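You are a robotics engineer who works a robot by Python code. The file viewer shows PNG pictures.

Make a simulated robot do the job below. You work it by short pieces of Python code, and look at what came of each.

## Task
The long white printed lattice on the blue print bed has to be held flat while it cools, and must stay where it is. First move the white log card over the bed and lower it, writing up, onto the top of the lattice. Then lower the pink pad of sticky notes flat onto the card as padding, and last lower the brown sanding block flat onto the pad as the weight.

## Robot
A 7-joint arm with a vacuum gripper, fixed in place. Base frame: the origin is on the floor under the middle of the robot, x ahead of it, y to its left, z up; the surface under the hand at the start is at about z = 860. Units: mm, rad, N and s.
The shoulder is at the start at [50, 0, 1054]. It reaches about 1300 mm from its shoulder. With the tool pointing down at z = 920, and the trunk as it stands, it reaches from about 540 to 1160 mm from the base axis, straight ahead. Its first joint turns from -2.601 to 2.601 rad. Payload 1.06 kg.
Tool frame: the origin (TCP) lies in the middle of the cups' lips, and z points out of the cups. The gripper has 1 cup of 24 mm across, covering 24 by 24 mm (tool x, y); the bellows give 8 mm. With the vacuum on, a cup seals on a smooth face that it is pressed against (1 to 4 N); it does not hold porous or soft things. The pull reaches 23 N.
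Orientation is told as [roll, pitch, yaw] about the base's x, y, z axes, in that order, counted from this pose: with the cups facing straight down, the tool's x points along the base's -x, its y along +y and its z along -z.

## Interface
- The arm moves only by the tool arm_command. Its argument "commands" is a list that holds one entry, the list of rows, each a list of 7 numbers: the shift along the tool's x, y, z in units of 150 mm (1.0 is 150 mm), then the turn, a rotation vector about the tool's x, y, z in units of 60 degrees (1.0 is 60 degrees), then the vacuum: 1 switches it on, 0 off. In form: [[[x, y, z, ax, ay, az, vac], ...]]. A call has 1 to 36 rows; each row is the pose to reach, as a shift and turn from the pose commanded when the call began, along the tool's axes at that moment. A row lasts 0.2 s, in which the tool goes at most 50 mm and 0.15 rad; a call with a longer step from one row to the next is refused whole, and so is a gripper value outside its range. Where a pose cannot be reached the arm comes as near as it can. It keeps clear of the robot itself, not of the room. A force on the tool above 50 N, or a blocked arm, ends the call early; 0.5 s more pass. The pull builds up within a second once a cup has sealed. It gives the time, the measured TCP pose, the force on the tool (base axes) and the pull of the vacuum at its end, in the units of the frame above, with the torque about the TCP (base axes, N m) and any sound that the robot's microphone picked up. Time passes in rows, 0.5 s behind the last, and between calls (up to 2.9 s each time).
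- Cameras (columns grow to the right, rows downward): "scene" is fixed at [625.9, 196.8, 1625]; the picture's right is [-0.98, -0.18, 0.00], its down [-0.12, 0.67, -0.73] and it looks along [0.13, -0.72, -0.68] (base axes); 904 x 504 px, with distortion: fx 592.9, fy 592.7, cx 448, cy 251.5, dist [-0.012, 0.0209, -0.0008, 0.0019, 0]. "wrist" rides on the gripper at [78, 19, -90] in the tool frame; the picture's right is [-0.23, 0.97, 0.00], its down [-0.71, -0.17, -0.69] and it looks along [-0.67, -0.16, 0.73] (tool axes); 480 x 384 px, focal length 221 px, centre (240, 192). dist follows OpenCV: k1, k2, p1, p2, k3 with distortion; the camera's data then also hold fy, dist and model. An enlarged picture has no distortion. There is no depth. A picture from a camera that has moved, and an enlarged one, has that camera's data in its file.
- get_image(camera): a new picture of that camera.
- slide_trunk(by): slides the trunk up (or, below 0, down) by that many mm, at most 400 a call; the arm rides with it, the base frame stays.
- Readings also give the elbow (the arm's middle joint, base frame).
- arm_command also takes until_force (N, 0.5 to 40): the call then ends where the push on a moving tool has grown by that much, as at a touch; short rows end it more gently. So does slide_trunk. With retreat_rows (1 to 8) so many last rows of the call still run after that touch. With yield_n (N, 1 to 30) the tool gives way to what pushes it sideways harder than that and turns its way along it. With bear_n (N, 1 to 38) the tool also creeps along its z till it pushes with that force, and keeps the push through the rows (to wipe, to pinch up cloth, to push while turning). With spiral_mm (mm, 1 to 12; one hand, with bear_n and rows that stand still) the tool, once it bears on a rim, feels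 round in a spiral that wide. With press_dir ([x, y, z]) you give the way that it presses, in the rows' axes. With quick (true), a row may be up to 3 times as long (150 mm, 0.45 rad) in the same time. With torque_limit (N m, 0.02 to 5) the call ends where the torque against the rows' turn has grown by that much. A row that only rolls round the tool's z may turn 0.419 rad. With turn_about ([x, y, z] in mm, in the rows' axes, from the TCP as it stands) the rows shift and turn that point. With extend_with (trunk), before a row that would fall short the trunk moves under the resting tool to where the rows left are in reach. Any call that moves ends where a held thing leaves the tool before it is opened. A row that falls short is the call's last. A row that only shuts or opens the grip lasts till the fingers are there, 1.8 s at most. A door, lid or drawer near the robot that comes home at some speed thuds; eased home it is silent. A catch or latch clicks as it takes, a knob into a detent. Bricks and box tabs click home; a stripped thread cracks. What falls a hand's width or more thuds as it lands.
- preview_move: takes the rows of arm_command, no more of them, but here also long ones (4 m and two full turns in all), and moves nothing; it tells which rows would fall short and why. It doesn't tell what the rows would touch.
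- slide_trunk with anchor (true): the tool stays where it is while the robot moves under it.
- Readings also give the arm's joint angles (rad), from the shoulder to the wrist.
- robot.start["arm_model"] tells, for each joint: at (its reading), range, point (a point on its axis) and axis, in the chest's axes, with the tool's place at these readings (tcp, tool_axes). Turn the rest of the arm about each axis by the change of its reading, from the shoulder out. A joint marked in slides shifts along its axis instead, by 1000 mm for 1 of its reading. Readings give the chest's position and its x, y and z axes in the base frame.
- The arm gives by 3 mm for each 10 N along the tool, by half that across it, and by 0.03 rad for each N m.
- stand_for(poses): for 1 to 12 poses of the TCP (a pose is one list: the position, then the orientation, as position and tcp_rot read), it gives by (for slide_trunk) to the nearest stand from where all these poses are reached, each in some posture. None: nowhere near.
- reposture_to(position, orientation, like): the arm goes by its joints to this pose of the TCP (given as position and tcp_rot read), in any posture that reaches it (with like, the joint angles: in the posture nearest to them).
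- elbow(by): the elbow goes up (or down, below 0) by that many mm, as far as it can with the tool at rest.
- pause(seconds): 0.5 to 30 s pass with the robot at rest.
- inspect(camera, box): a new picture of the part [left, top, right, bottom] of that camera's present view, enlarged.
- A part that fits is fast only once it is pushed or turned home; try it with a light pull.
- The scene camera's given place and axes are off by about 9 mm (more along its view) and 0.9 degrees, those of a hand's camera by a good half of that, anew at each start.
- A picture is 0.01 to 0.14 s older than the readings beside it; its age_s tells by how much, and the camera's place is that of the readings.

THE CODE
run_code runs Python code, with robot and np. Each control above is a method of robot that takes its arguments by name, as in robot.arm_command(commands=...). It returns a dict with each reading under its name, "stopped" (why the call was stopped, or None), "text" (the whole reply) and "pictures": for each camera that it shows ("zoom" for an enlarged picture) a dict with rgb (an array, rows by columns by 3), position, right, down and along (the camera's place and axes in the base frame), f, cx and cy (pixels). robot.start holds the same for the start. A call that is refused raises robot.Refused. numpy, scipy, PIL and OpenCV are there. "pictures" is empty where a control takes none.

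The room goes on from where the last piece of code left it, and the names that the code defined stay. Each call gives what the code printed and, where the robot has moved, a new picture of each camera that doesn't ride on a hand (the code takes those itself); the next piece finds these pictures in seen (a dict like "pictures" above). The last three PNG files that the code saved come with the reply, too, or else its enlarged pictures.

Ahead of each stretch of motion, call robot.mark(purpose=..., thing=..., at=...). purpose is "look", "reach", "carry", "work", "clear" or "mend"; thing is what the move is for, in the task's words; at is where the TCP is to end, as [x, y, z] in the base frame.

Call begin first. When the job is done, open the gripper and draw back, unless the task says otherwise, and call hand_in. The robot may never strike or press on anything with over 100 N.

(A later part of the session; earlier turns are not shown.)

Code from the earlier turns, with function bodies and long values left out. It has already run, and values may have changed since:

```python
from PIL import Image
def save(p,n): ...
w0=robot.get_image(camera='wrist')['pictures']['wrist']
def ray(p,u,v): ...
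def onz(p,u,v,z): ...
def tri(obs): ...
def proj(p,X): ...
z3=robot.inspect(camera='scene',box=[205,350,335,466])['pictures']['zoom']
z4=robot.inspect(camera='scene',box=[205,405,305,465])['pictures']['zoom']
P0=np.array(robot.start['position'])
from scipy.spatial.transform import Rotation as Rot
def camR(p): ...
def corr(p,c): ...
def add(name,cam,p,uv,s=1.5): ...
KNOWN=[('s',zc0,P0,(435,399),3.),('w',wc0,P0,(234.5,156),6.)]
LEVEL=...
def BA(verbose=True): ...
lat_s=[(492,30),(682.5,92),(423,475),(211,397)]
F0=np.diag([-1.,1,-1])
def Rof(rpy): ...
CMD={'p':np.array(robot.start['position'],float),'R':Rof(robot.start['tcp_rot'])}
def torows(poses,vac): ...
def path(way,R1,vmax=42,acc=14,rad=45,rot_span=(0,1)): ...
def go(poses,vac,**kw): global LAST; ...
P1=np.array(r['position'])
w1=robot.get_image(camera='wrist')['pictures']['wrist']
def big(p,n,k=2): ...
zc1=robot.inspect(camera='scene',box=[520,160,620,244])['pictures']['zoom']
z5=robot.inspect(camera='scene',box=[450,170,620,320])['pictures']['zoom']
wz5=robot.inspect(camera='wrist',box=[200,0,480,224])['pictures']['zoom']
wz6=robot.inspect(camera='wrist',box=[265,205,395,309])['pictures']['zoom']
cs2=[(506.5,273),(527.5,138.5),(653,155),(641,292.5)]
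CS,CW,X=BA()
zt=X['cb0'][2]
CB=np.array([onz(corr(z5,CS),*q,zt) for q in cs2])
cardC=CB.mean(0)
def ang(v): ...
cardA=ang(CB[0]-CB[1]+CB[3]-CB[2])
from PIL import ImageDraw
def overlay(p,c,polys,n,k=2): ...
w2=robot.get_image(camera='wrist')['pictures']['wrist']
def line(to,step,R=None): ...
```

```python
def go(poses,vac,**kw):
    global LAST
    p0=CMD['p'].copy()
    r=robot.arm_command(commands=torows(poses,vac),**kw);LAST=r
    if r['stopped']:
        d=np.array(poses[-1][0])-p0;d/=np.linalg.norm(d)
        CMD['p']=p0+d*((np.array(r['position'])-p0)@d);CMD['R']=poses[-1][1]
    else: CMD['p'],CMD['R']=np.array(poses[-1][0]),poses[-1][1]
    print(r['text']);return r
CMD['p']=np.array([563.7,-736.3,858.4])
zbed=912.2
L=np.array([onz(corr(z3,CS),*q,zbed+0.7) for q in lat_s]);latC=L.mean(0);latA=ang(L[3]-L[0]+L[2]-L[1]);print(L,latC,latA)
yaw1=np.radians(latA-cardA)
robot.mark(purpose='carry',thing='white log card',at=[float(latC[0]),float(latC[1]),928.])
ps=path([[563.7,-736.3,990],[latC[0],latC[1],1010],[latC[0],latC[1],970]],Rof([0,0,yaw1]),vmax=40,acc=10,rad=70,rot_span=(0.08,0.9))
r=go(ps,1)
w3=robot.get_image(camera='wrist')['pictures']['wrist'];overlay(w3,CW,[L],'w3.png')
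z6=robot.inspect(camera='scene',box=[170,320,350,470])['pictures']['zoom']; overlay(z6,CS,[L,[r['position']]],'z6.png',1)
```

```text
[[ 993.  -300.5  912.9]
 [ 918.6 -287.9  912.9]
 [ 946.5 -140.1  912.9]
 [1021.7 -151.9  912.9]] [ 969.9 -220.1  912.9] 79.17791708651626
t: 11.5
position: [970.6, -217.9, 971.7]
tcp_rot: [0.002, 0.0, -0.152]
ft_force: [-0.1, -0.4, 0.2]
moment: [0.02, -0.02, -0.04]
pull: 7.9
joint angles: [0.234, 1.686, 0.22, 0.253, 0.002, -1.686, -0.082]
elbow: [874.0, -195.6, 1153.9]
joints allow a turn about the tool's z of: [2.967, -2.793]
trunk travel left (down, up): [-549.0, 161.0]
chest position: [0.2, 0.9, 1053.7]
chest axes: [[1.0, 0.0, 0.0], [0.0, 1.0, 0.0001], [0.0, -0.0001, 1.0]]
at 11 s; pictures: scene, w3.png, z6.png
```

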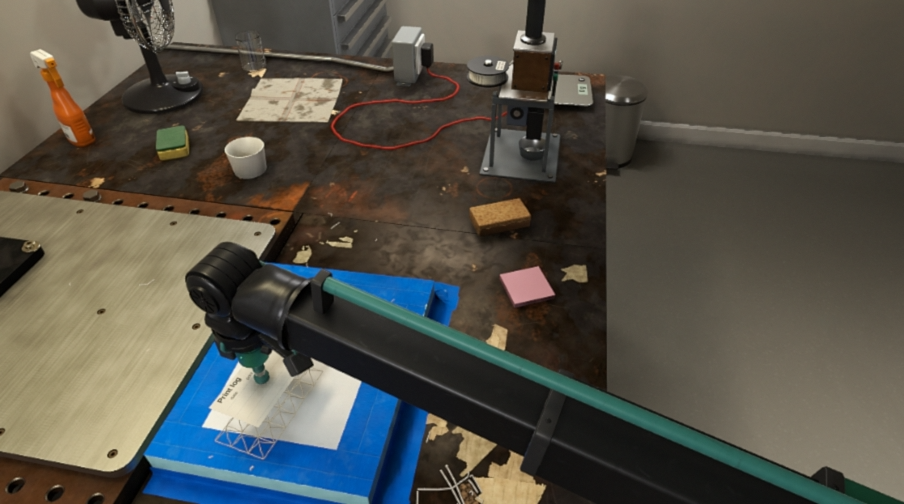

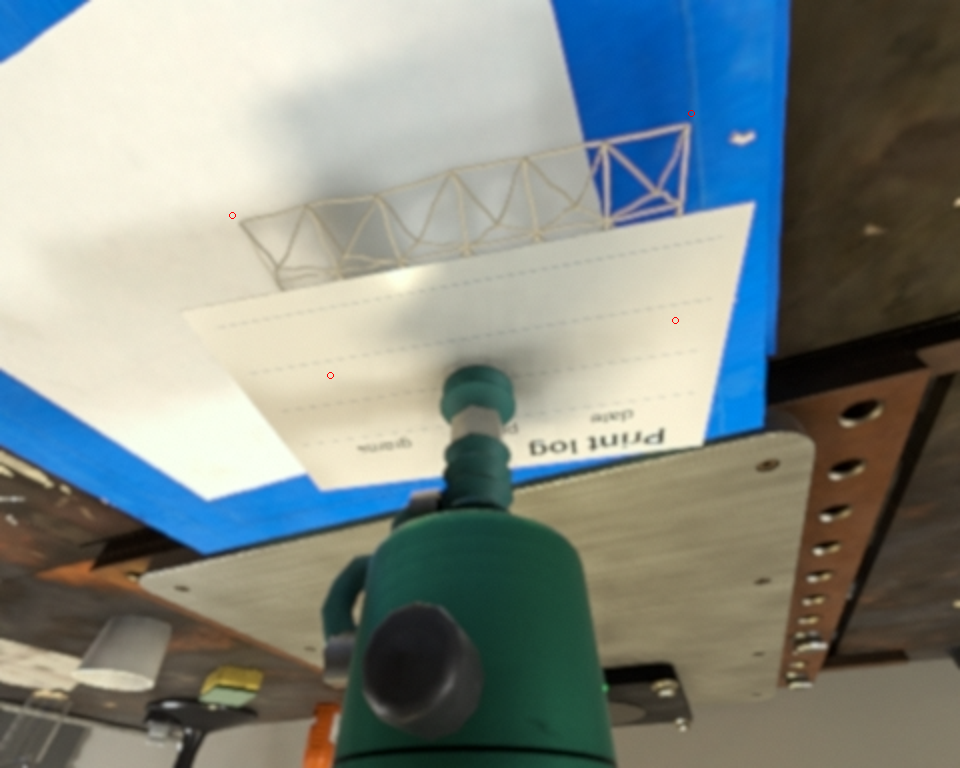

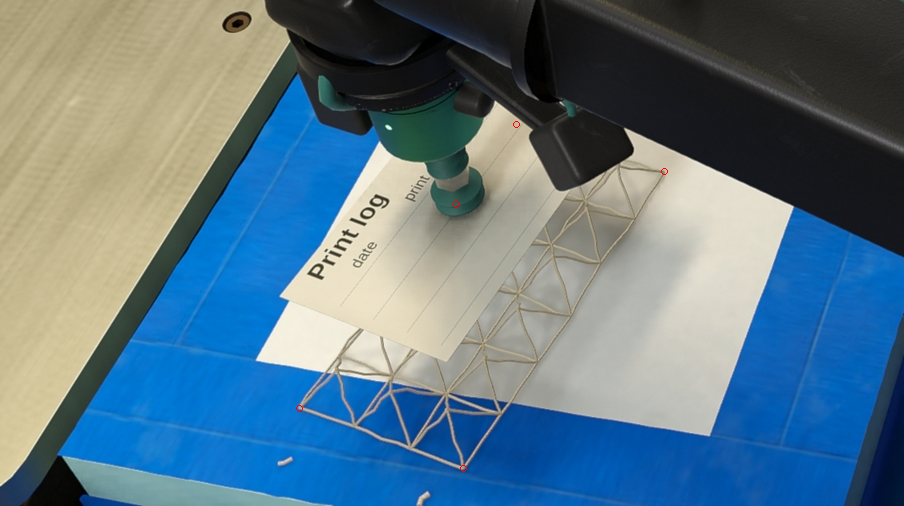

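```python
wz7=robot.inspect(camera='wrist',box=[80,80,200,176])['pictures']['zoom']; big(wz7,'wz7.png')
wz8=robot.inspect(camera='wrist',box=[270,40,390,136])['pictures']['zoom']; big(wz8,'wz8.png')
save(z6,'z6.png')
print(wz7['position'],w3['position'])
```

```text
[ 895.5 -186.8 1060.3] [ 895.5 -186.8 1060.3]
at 11 s; pictures: wz7.png, wz8.png, z6.png
```

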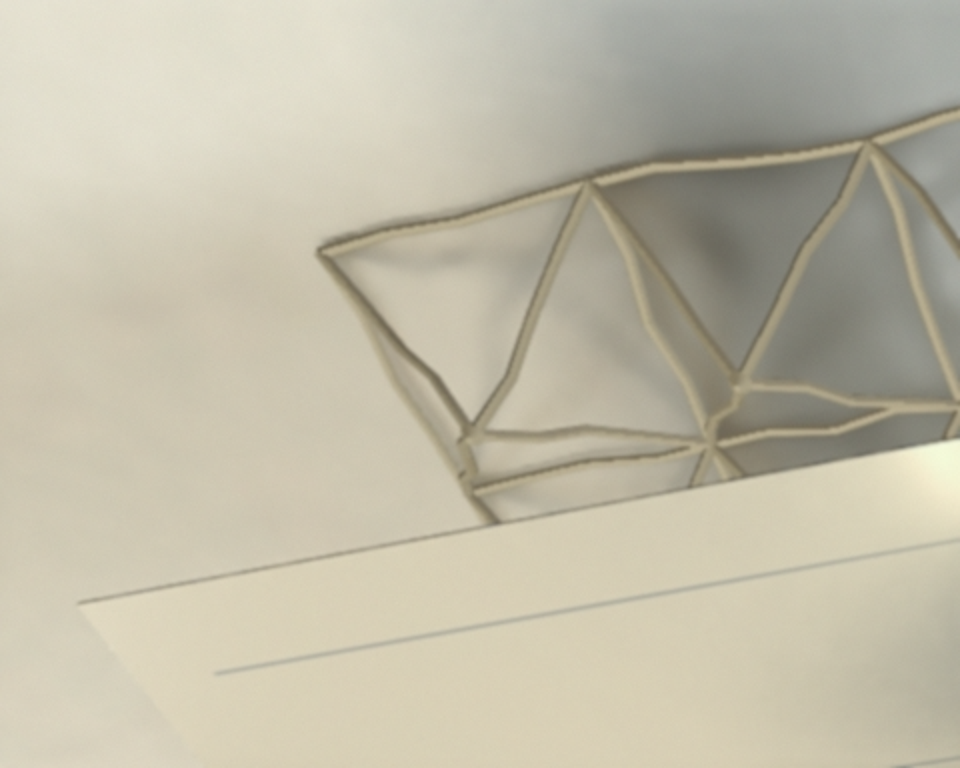

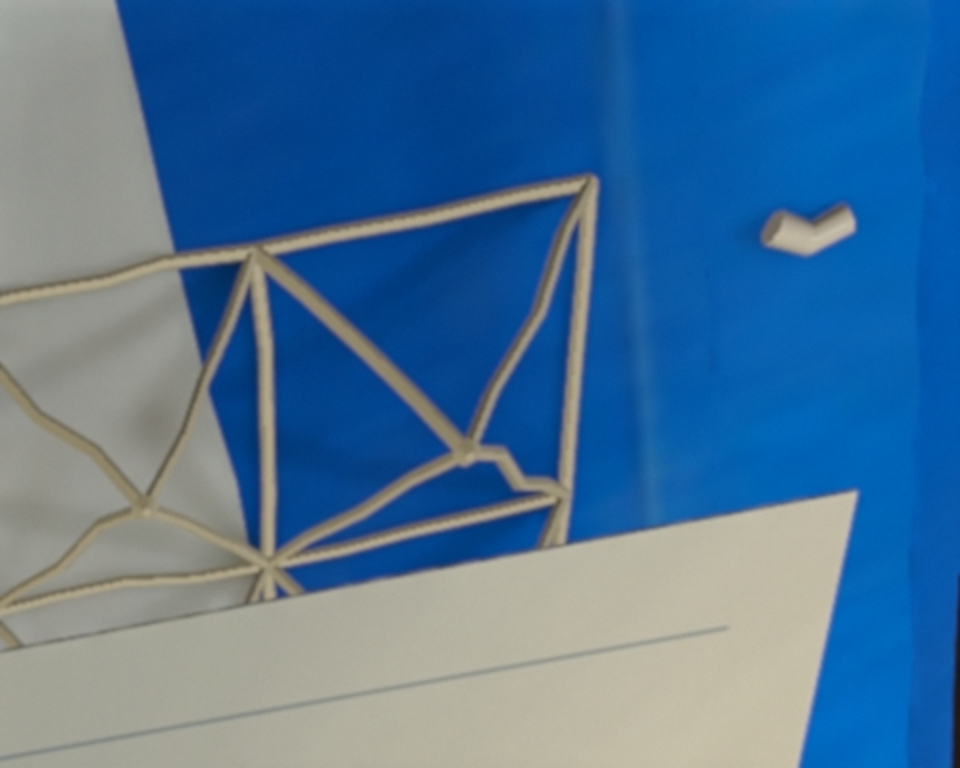

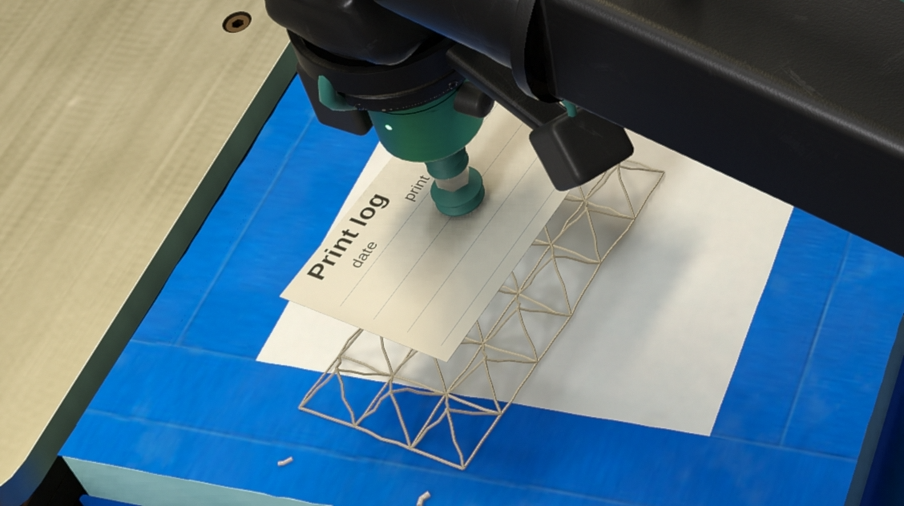

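```python
add('lat1','s',z3,(682,92.5),1.5);add('lat1','w',wz7,(322/2,251/2),1.5)
add('lat2','s',z4,(522,455),2);add('lat2','w',wz8,(590/2,182/2),1.5)
add('apx0','s',z4,(482,308),2);add('apx0','w',wz8,(465/2,453/2),1.5)
add('apx1','s',z4,(576,181),2);add('apx1','w',wz8,(145/2,507/2),1.5)
add('apx5','s',z3,(623,83),2);add('apx5','w',wz7,(470/2,435/2),2)
add('hc3','s',z6,(447,361.5),1);add('hc3','w',wz8,(858/2,490/2),1)
add('hc0','s',z6,(280,295.5),1);add('hc0','w',w3,(704/2,443/2),1)
add('sh1','w',w3,(207/2,500/2),1);add('bed1','w',w3,(205/2,555/2),1)
LEVEL+= [['lat0','lat1','lat2']]
CS,CW,X=BA()
zl=np.mean([X[f'lat{i}'][2] for i in range(3)])
L=np.array([onz(corr(z3,CS),*q,zl) for q in lat_s]);latC=L.mean(0);latA=ang(L[3]-L[0]+L[2]-L[1]);print(L,latC,latA,[np.linalg.norm(L[i]-L[(i+1)%4]).round(1) for i in range(4)])
zh=X['hc3'][2]
H=np.array([onz(corr(w3,CW),704/2,443/2,zh),onz(corr(w3,CW),320/2,491/2,zh),onz(corr(wz7,CW),78/2,603/2,zh),X['hc3']])
print(H,H.mean(0),ang(H[3]-H[2]),[np.linalg.norm(H[i]-H[(i+1)%4]).round(1) for i in range(4)])
Rt=Rof(robot.start['tcp_rot']);TC_R=Rt.T@camR(w0);TC_p=Rt.T@(w0['position']-P0)
def tcp_of(w):
    R=camR(w)@TC_R.T;return w['position']-R@TC_p,Rot.from_matrix(R@F0).as_euler('xyz').round(4).tolist()
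print(TC_p,tcp_of(w3),tcp_of(w1),tcp_of(w2),CMD['p'])
```

```text
cost 16.156794064548947 61
scene [-6.6 -3.5 -2. ] [0.77, -0.62, 0.07] wrist [-0.1  0.8 -3.7] [0.05, -0.2, 0.17]
apx0 [ 960.  -155.6  925.9] [0.8 0.6 1.3]
apx1 [ 954.5 -179.1  926.4] [0.8 0.6 1.4]
apx5 [ 935.7 -277.6  927.6] [2.3 4.5 6.6]
bed0 [ 798.2 -504.9  911.1] [0.9 1.2 1.2]
bed1 [1106.8 -494.2  911.1] [1.2 1.4 1.2]
blk0 [ 775.9 -744.5  888. ] [1.4 1.2 1.1]
blk1 [ 679.3 -794.3  888. ] [1.3 1.4 1.1]
blk2 [ 650.5 -741.1  888. ] [1.2 1.3 1.1]
blk3 [ 746.8 -691.2  887.9] [1.3 1.1 1.1]
card0 [ 613.2 -735.1  861.1] [0.7 0.9 0.8]
card1 [ 613.6 -862.4  861.2] [0.7 1.  0.8]
card2 [ 537.5 -862.5  861.3] [0.7 0.9 0.8]
card3 [ 537.4 -735.3  861.2] [0.6 0.9 0.8]
cb0 [ 604.3 -674.3  861.2] [0.7 0.8 0.7]
cb2 [ 523.3 -797.3  861.4] [0.6 0.7 0.8]
hc0 [1019.3 -163.3  976.4] [1.  0.8 1.3]
hc3 [ 945.2 -149.1  975.8] [0.8 0.7 1.1]
lat0 [ 995.9 -301.9  911.1] [1.1 1.1 1.3]
lat1 [ 921.5 -288.7  911. ] [0.7 0.9 1.3]
lat2 [ 950.2 -140.8  910.9] [0.7 0.7 1.2]
pad0 [ 693.2 -582.4  870.2] [0.8 1.  1. ]
pad1 [ 625.  -617.2  870.2] [0.7 0.9 1. ]
pad2 [ 591.  -549.3  870.3] [0.7 1.  1. ]
pad3 [ 658.5 -514.9  870.2] [0.8 1.  1. ]
sh0 [ 859.2 -443.5  910.8] [0.9 1.2 1.2]
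sh1 [1053.  -437.4  910.9] [1.1 1.3 1.2]
[[ 996.2 -302.   911. ]
 [ 921.6 -289.   911. ]
 [ 950.1 -140.8  911. ]
 [1025.4 -153.   911. ]] [ 973.3 -221.2  911. ] 78.99982707403912 [np.float64(75.7), np.float64(150.9), np.float64(76.2), np.float64(151.8)]
[[1019.5 -163.   975.8]
 [ 995.6 -289.1  975.8]
 [ 920.7 -273.7  975.8]
 [ 945.2 -149.1  975.8]] [ 970.3 -218.7  975.8] 78.88339051596057 [np.float64(128.4), np.float64(76.4), np.float64(127.0), np.float64(75.6)]
[ 78.3  19.9 -90. ] (array([ 969.9, -218.1,  970.3]), [0.0016, -0.0003, -0.1519]) (array([ 576.2, -796.7,  888.2]), [0.0001, -0.0018, -0.0013]) (array([ 562.6, -736.6,  872.1]), [-0.0003, -0.0012, -0.0022]) [ 969.9 -220.1  970. ]
at 11 s; pictures: none, as the robot has not moved
```

```python
robot.mark(purpose='carry',thing='white log card',at=[972.8,-221.2,921.5])
r=go(path([[972.8,-221.4,929]],CMD['R'],acc=6),1)
w4=robot.get_image(camera='wrist')['pictures']['wrist'];overlay(w4,CW,[L],'w4.png');print(tcp_of(w4))
z7=robot.inspect(camera='scene',box=[195,375,325,465])['pictures']['zoom']; save(z7,'z7.png')
```

```text
t: 12.8
position: [971.5, -219.1, 930.5]
tcp_rot: [0.002, 0.0, -0.152]
ft_force: [0.2, 0.6, 0.1]
moment: [0.0, 0.0, 0.0]
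pull: 8.1
joint angles: [0.234, 1.644, 0.22, 0.251, 0.0, -1.644, -0.082]
elbow: [874.0, -194.2, 1118.0]
joints allow a turn about the tool's z of: [2.967, -2.793]
trunk travel left (down, up): [-549.0, 161.0]
chest position: [0.2, 1.0, 1053.7]
chest axes: [[1.0, 0.0, 0.0], [0.0, 1.0, 0.0], [0.0, 0.0, 1.0]]
(array([ 971.7, -219.9,  930.5]), [-0.0006, -0.0006, -0.1516])
at 13 s; pictures: scene, w4.png, z7.png
```

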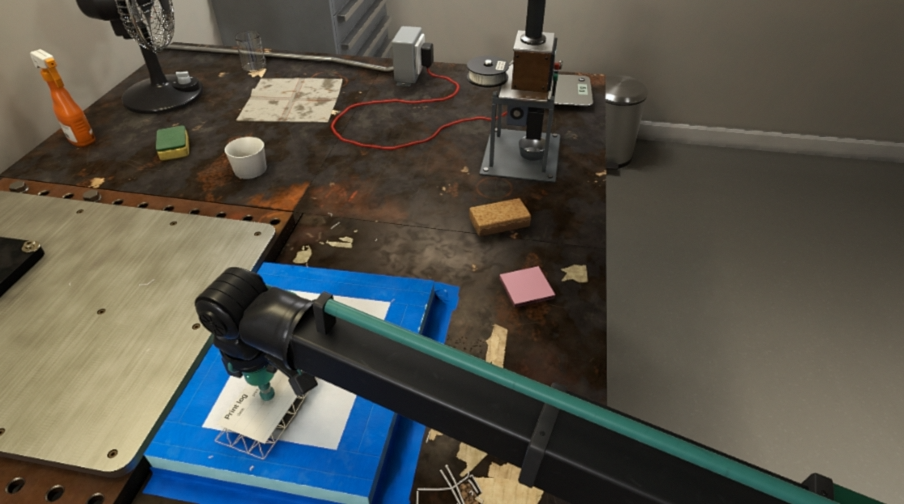

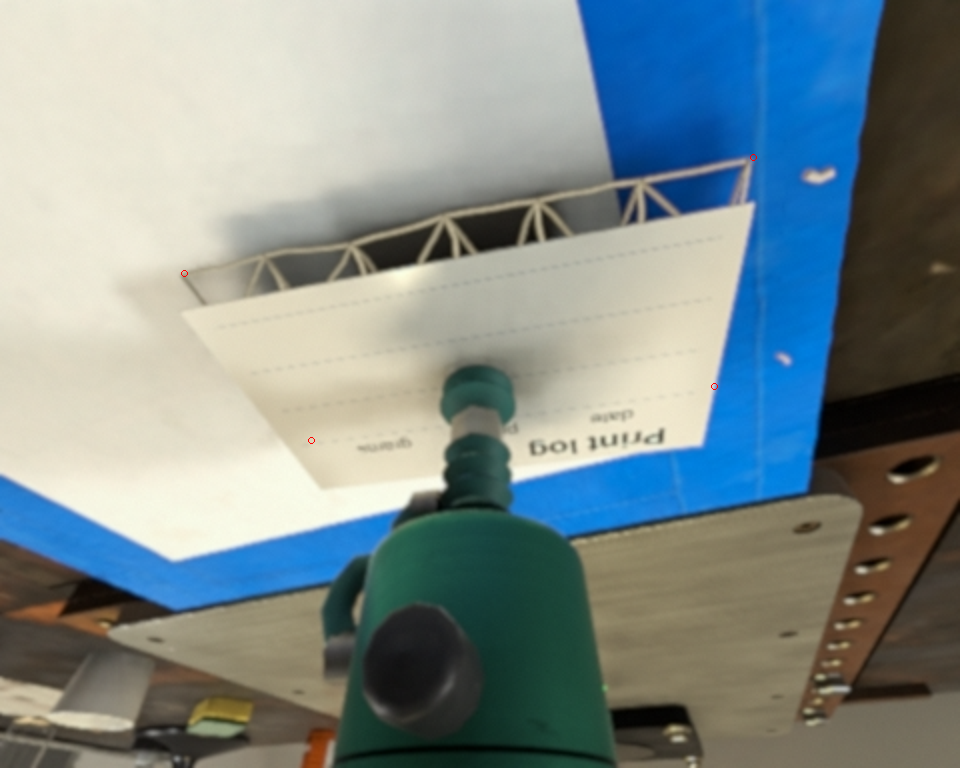

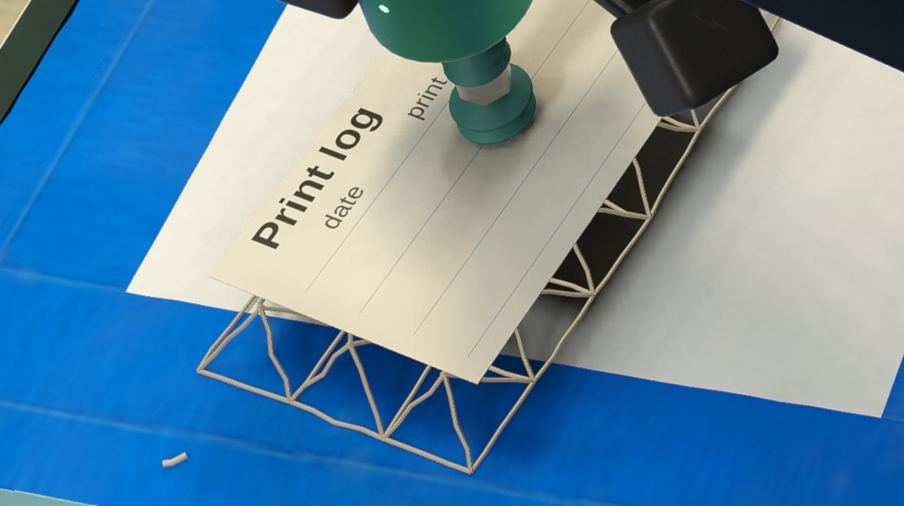

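```python
r=go(line([973.2,-221.9,917.5],1.2),1,until_force=1.0)
w5=robot.get_image(camera='wrist')['pictures']['wrist'];overlay(w5,CW,[L],'w5.png');print(tcp_of(w5),CMD['p'])
z8=robot.inspect(camera='scene',box=[195,375,325,465])['pictures']['zoom']; save(z8,'z8.png')
```

```text
t: 14.4
position: [973.8, -218.8, 927.9]
tcp_rot: [0.0, 0.0, -0.15]
ft_force: [0.3, 0.4, 1.1]
moment: [-0.03, -0.02, -0.02]
pull: 8.3
joint angles: [0.234, 1.641, 0.22, 0.251, 0.0, -1.641, -0.084]
elbow: [876.8, -196.7, 1112.1]
joints allow a turn about the tool's z of: [2.967, -2.793]
trunk travel left (down, up): [-549.0, 161.0]
chest position: [0.1, 1.0, 1053.7]
chest axes: [[1.0, 0.0, 0.0001], [0.0, 1.0, 0.0], [-0.0001, 0.0, 1.0]]
stopped in row 5: the force on the tool changed by as much as was asked; the commanded pose now lies on the row's line, as far along as the tool got
(array([ 973.6, -221. ,  926.8]), [-0.0003, 0.0, -0.1513]) [ 972.8 -221.4  928. ]
at 14 s; pictures: scene, w5.png, z8.png
```

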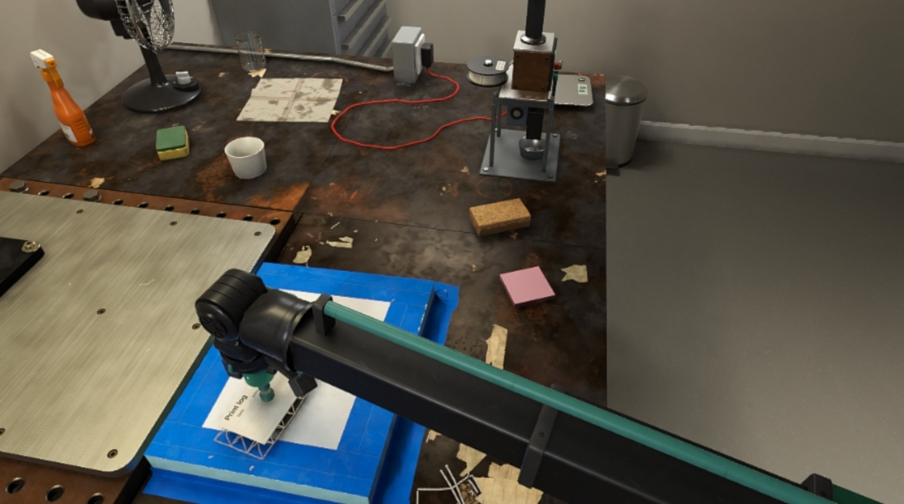

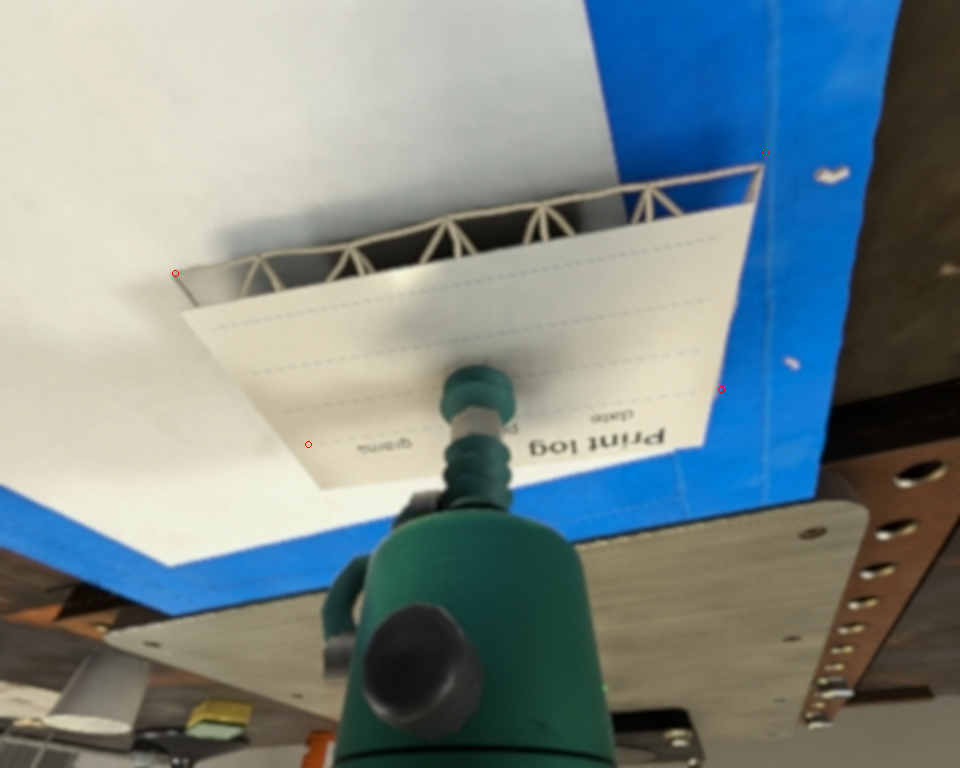

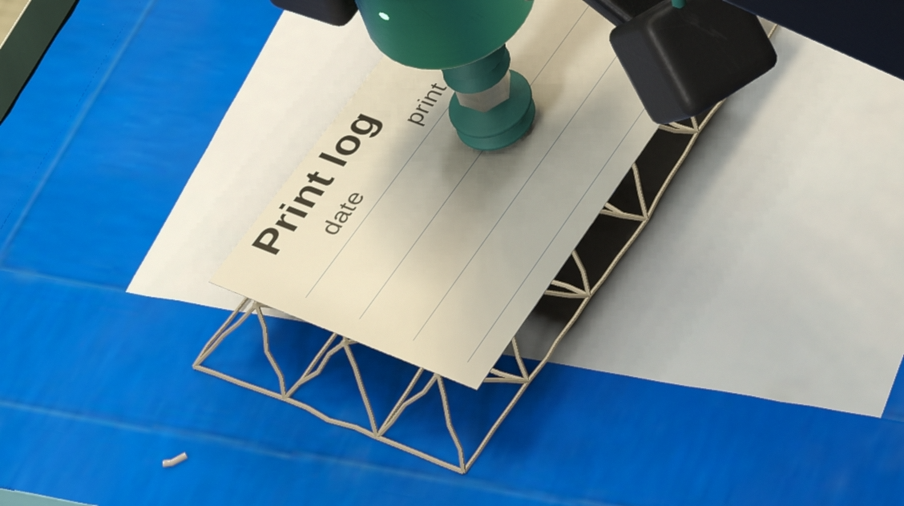

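```python
z9=robot.inspect(camera='scene',box=[205,405,305,465])['pictures']['zoom']; save(z9,'z9.png')
wz9=robot.inspect(camera='wrist',box=[300,65,400,145])['pictures']['zoom']; big(wz9,'wz9.png')
wz10=robot.inspect(camera='wrist',box=[200,165,280,229])['pictures']['zoom']; big(wz10,'wz10.png')
q=robot.get_image(camera='wrist');print(q['text'])
```

```text
taken
at 14 s; pictures: z9.png, wz9.png, wz10.png
```

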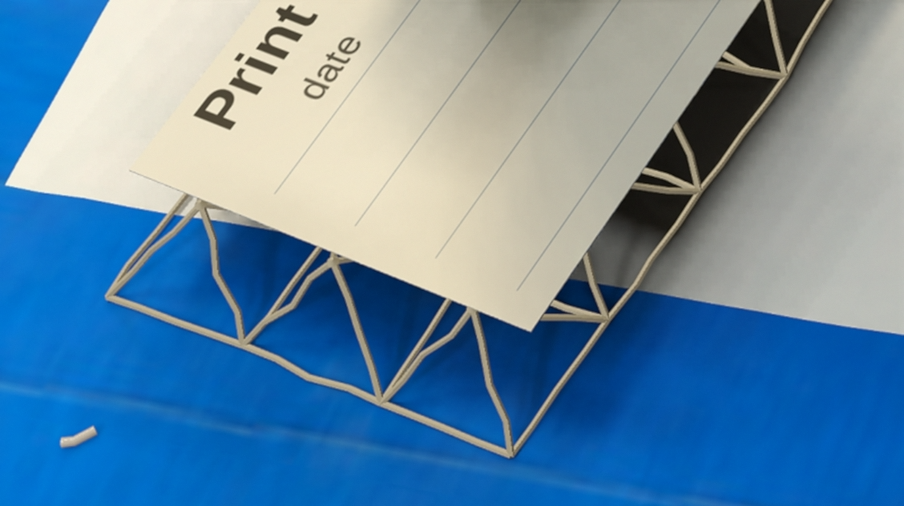

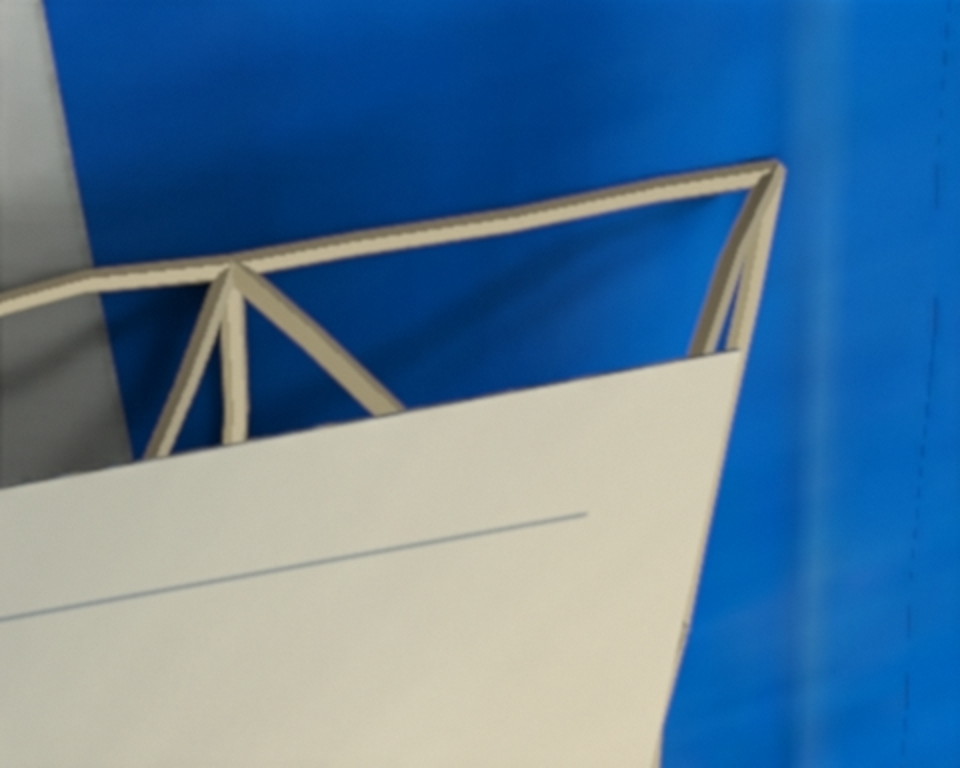

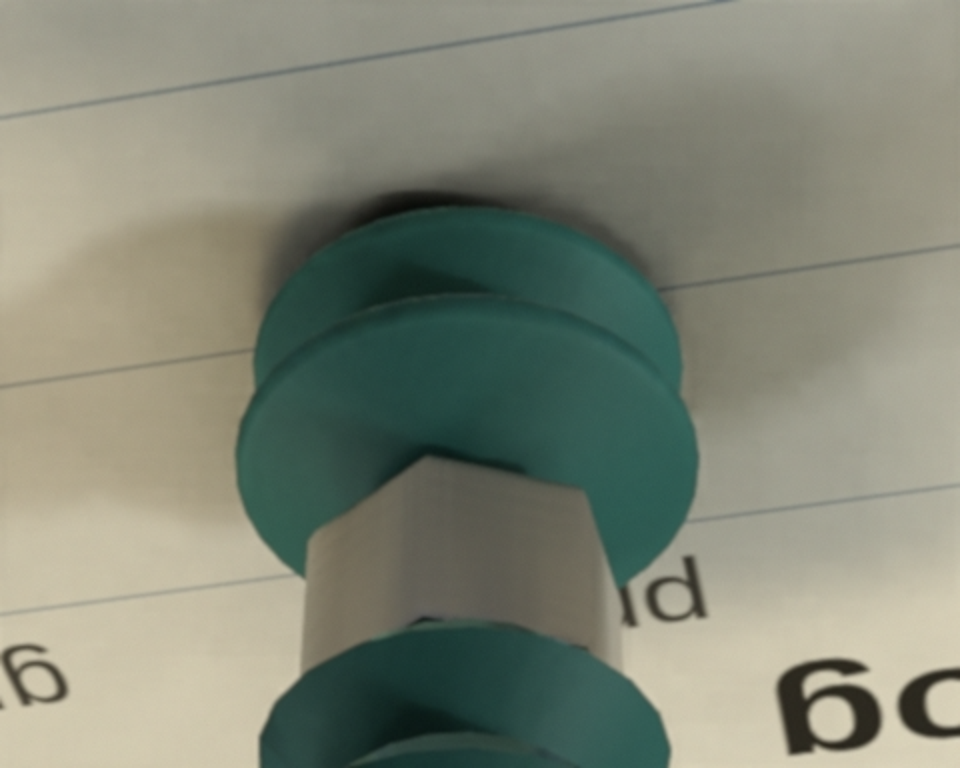

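```python
robot.mark(purpose='clear',thing='white log card',at=[973.,-221.5,965.])
r=go([(CMD['p'],CMD['R'])]*2,0)
z10=robot.inspect(camera='scene',box=[195,375,325,465])['pictures']['zoom']; save(z10,'z10.png')
w6=robot.get_image(camera='wrist')['pictures']['wrist'];overlay(w6,CW,[L],'w6.png');print(tcp_of(w6),CMD['p'])
z11=robot.inspect(camera='scene',box=[450,170,620,320])['pictures']['zoom']; overlay(z11,CS,[[X[f'pad{i}'] for i in range(4)],[X[f'blk{i}'] for i in range(4)]],'z11.png',1)
```

```text
t: 15.2
position: [973.8, -218.8, 927.9]
tcp_rot: [0.0, 0.0, -0.15]
ft_force: [0.5, 0.5, -0.1]
mean force: [0.02, -0.02, 0.25]
moment: [0.01, 0.01, 0.01]
pull: 0.0
joint angles: [0.234, 1.641, 0.22, 0.251, 0.0, -1.641, -0.084]
elbow: [876.8, -196.7, 1112.1]
joints allow a turn about the tool's z of: [2.967, -2.793]
trunk travel left (down, up): [-549.0, 161.0]
chest position: [0.2, 1.0, 1053.7]
chest axes: [[1.0, 0.0, 0.0], [0.0, 1.0, 0.0], [0.0, 0.0, 1.0]]
(array([ 973.6, -220.9,  926.8]), [-0.0005, 0.0, -0.1513]) [ 972.8 -221.4  928. ]
at 15 s; pictures: scene, z10.png, w6.png, z11.png
```

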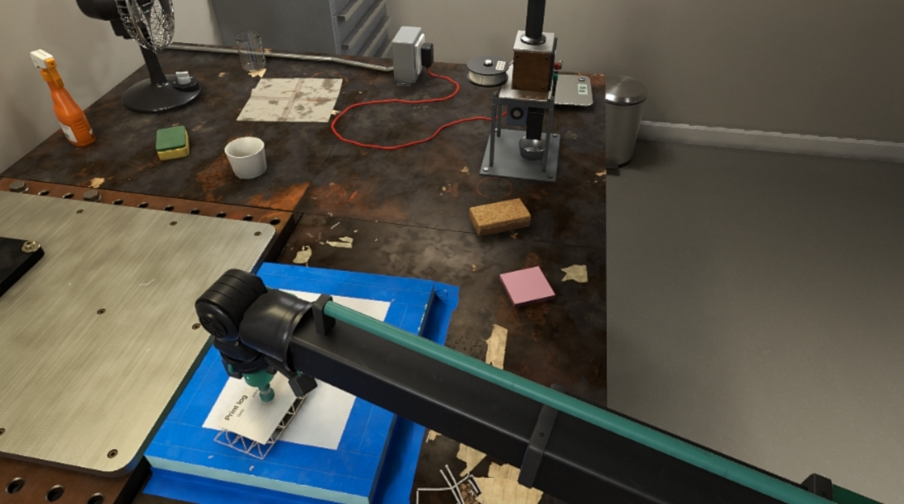

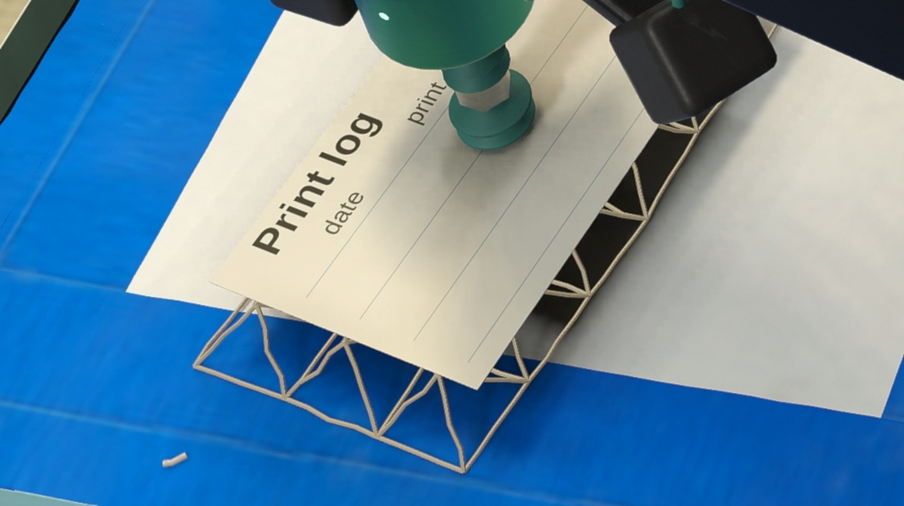

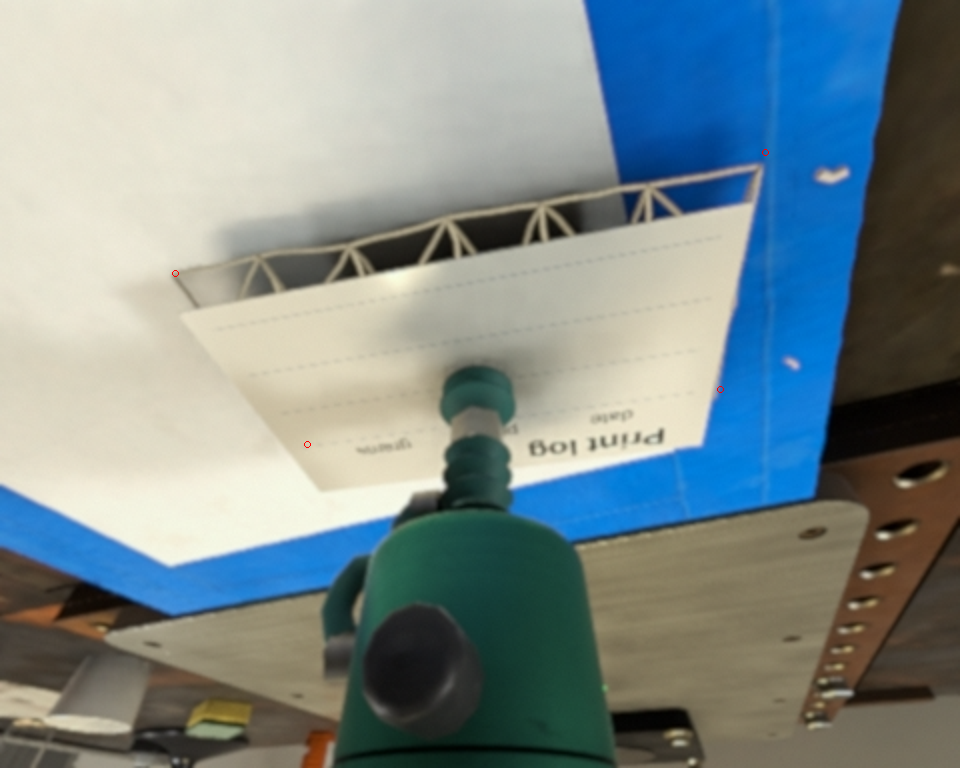

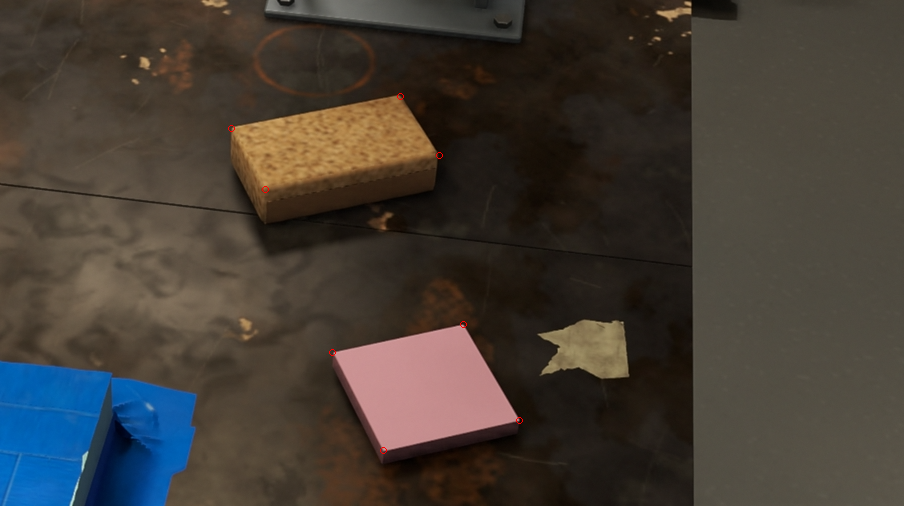

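```python
r=robot.pause(seconds=1.0);print(r['text'])
z12=robot.inspect(camera='scene',box=[205,405,305,465])['pictures']['zoom']; save(z12,'z12.png')
w7=robot.get_image(camera='wrist')['pictures']['wrist'];overlay(w7,CW,[L],'w7.png')
wz11=robot.inspect(camera='wrist',box=[300,65,400,145])['pictures']['zoom']; big(wz11,'wz11.png')
print('card corner',tri([(corr(z9,CS),531,331),(corr(wz9,CW),741/2,349/2)]))
print('lattice corner',tri([(corr(z9,CS),511,453),(corr(wz9,CW),775/2,169/2)]))
```

```text
t: 16.1
position: [973.8, -218.8, 927.9]
tcp_rot: [0.0, 0.0, -0.15]
ft_force: [-0.5, -0.8, 0.6]
mean force: [0.02, 0.3, 0.14]
moment: [-0.01, -0.01, 0.02]
pull: 0.0
joint angles: [0.234, 1.641, 0.22, 0.251, 0.0, -1.641, -0.084]
elbow: [876.8, -196.7, 1112.1]
trunk travel left (down, up): [-549.0, 161.0]
chest position: [0.2, 1.0, 1053.7]
chest axes: [[1.0, 0.0, 0.0], [0.0, 1.0, 0.0], [0.0, 0.0, 1.0]]
card corner (array([ 949.3, -151.3,  930.5]), [0.5, 0.5])
lattice corner (array([ 952.8, -141.2,  910. ]), [0.3, 0.3])
at 16 s; pictures: scene, z12.png, w7.png, wz11.png
```

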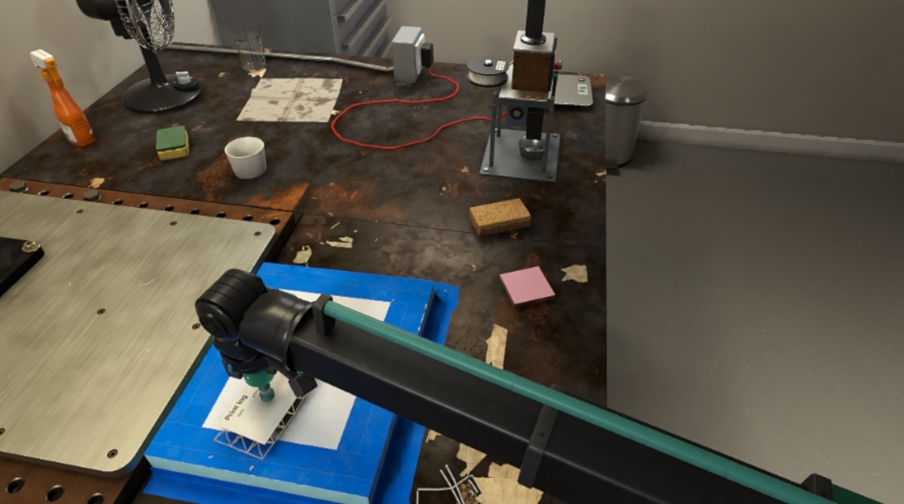

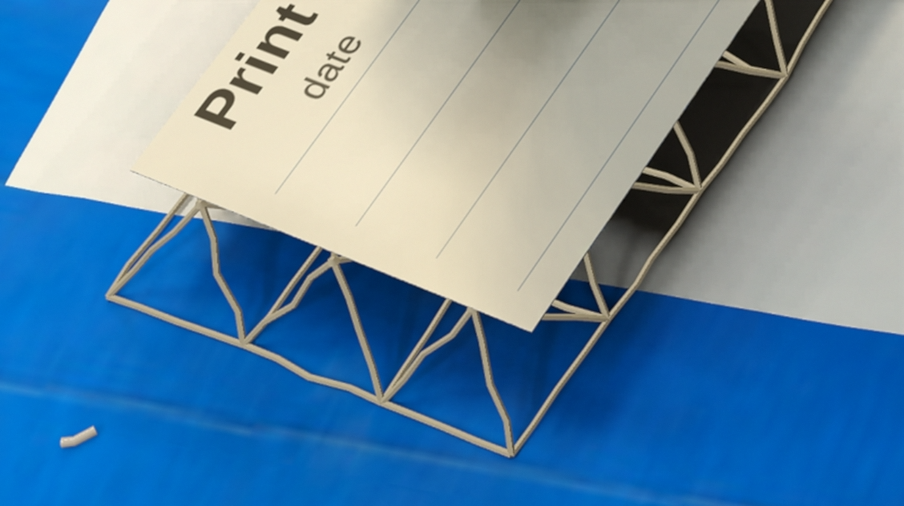

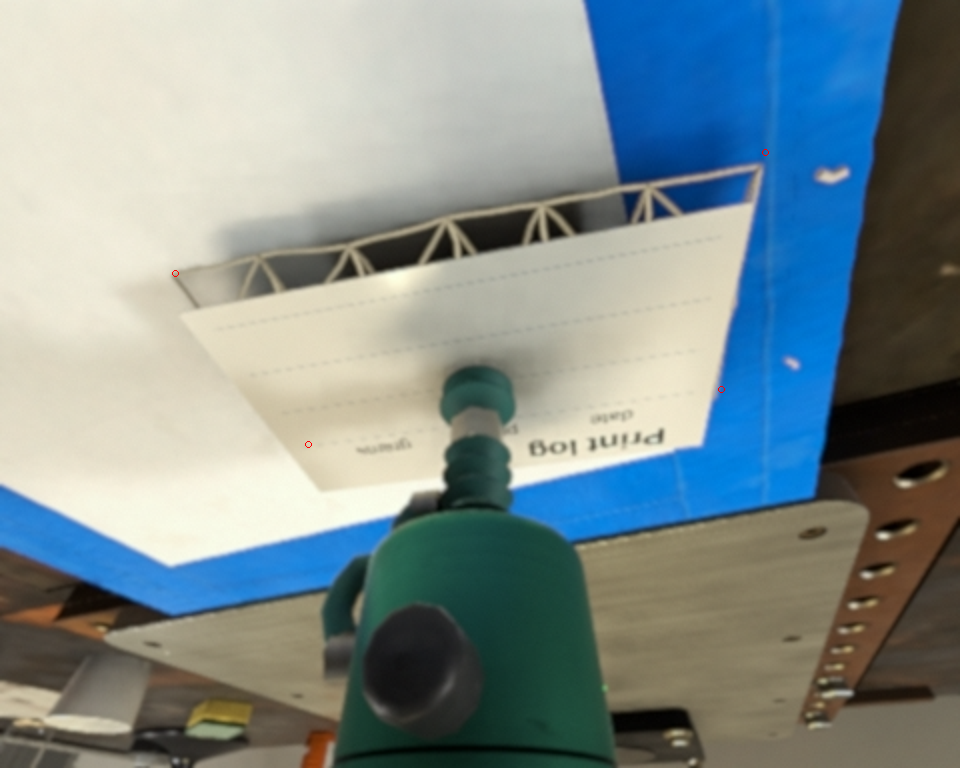

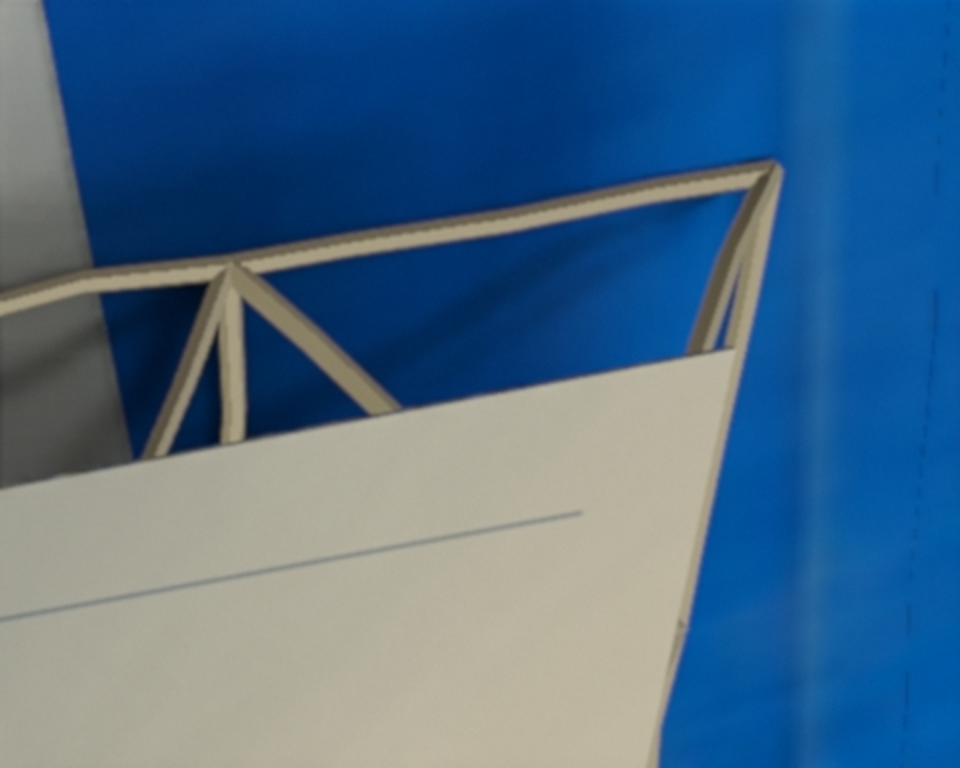

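```python
robot.mark(purpose='clear',thing='white log card',at=[973.,-221.5,942.])
r=go(path([CMD['p']+[0,0,14]],CMD['R'],acc=2.5),0)
z13=robot.inspect(camera='scene',box=[195,375,325,465])['pictures']['zoom']; save(z13,'z13.png')
w8=robot.get_image(camera='wrist')['pictures']['wrist'];overlay(w8,CW,[L],'w8.png');print(tcp_of(w8))
```

```text
t: 17.3
position: [971.4, -218.8, 939.8]
tcp_rot: [0.0, 0.0, -0.15]
ft_force: [-0.3, 0.1, 0.6]
moment: [0.0, 0.01, 0.05]
pull: 0.0
joint angles: [0.234, 1.655, 0.22, 0.251, 0.0, -1.655, -0.084]
elbow: [876.4, -196.1, 1127.8]
joints allow a turn about the tool's z of: [2.967, -2.793]
trunk travel left (down, up): [-549.0, 161.0]
chest position: [0.2, 1.0, 1053.7]
chest axes: [[1.0, 0.0, 0.0], [0.0, 1.0, 0.0], [0.0, 0.0, 1.0]]
(array([ 971.1, -220.8,  939.9]), [-0.0017, -0.0009, -0.1519])
at 17 s; pictures: scene, z13.png, w8.png
```

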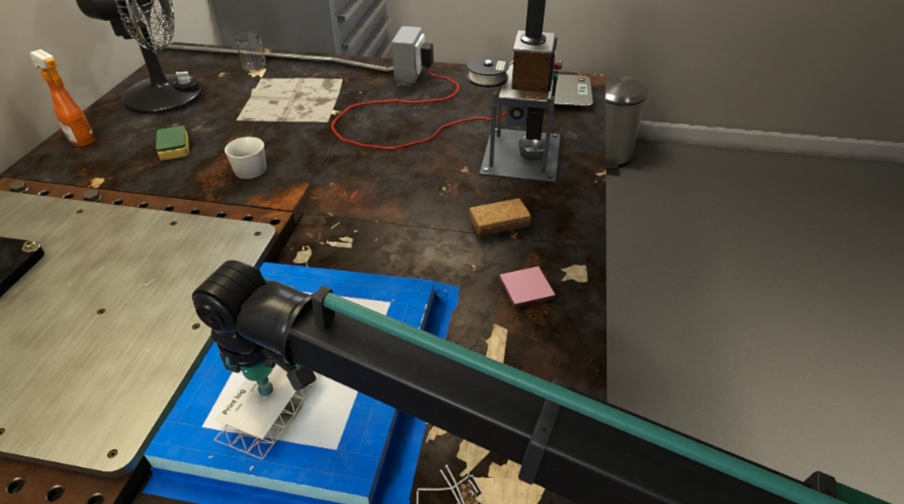

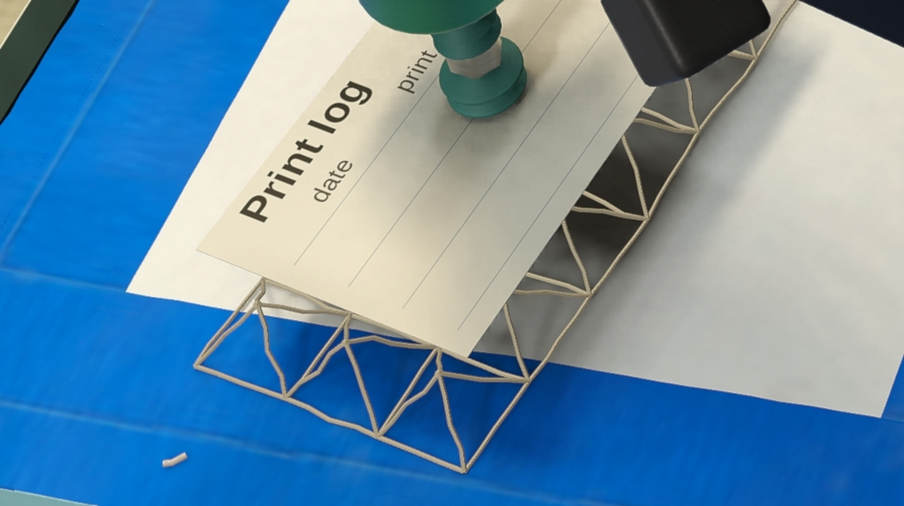

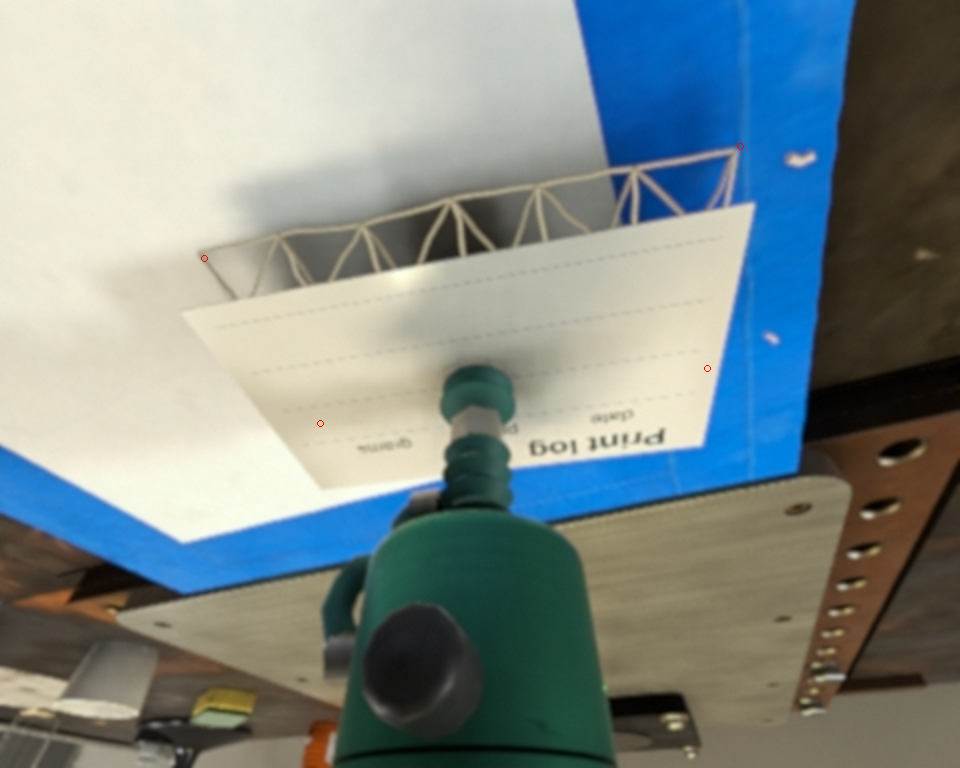

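```python
wz12=robot.inspect(camera='wrist',box=[80,80,200,176])['pictures']['zoom']; big(wz12,'wz12.png')
wz13=robot.inspect(camera='wrist',box=[270,40,390,136])['pictures']['zoom']; big(wz13,'wz13.png')
z14=robot.inspect(camera='scene',box=[235,365,295,410])['pictures']['zoom']; save(z14,'z14.png')
print(robot.start['text'])
print([m for m in dir(robot) if not m.startswith('_')])
```

```text
t: 0.0
position: [547.2, -763.3, 1199.8]
tcp_rot: [0.0, -0.001, -0.003]
ft_force: [0.2, 0.1, -0.1]
moment: [-0.01, -0.02, 0.0]
pull: 0.1
joint angles: [0.991, 1.927, 0.223, 0.269, 0.0, -1.927, -0.991]
elbow: [497.8, -683.5, 1357.8]
trunk travel left (down, up): [-549.0, 161.0]
chest position: [0.2, 0.9, 1053.7]
chest axes: [[1.0, -0.0002, 0.0], [0.0002, 1.0, 0.0001], [0.0, -0.0001, 1.0]]
['Refused', 'start']
at 17 s; pictures: wz12.png, wz13.png, z14.png
```

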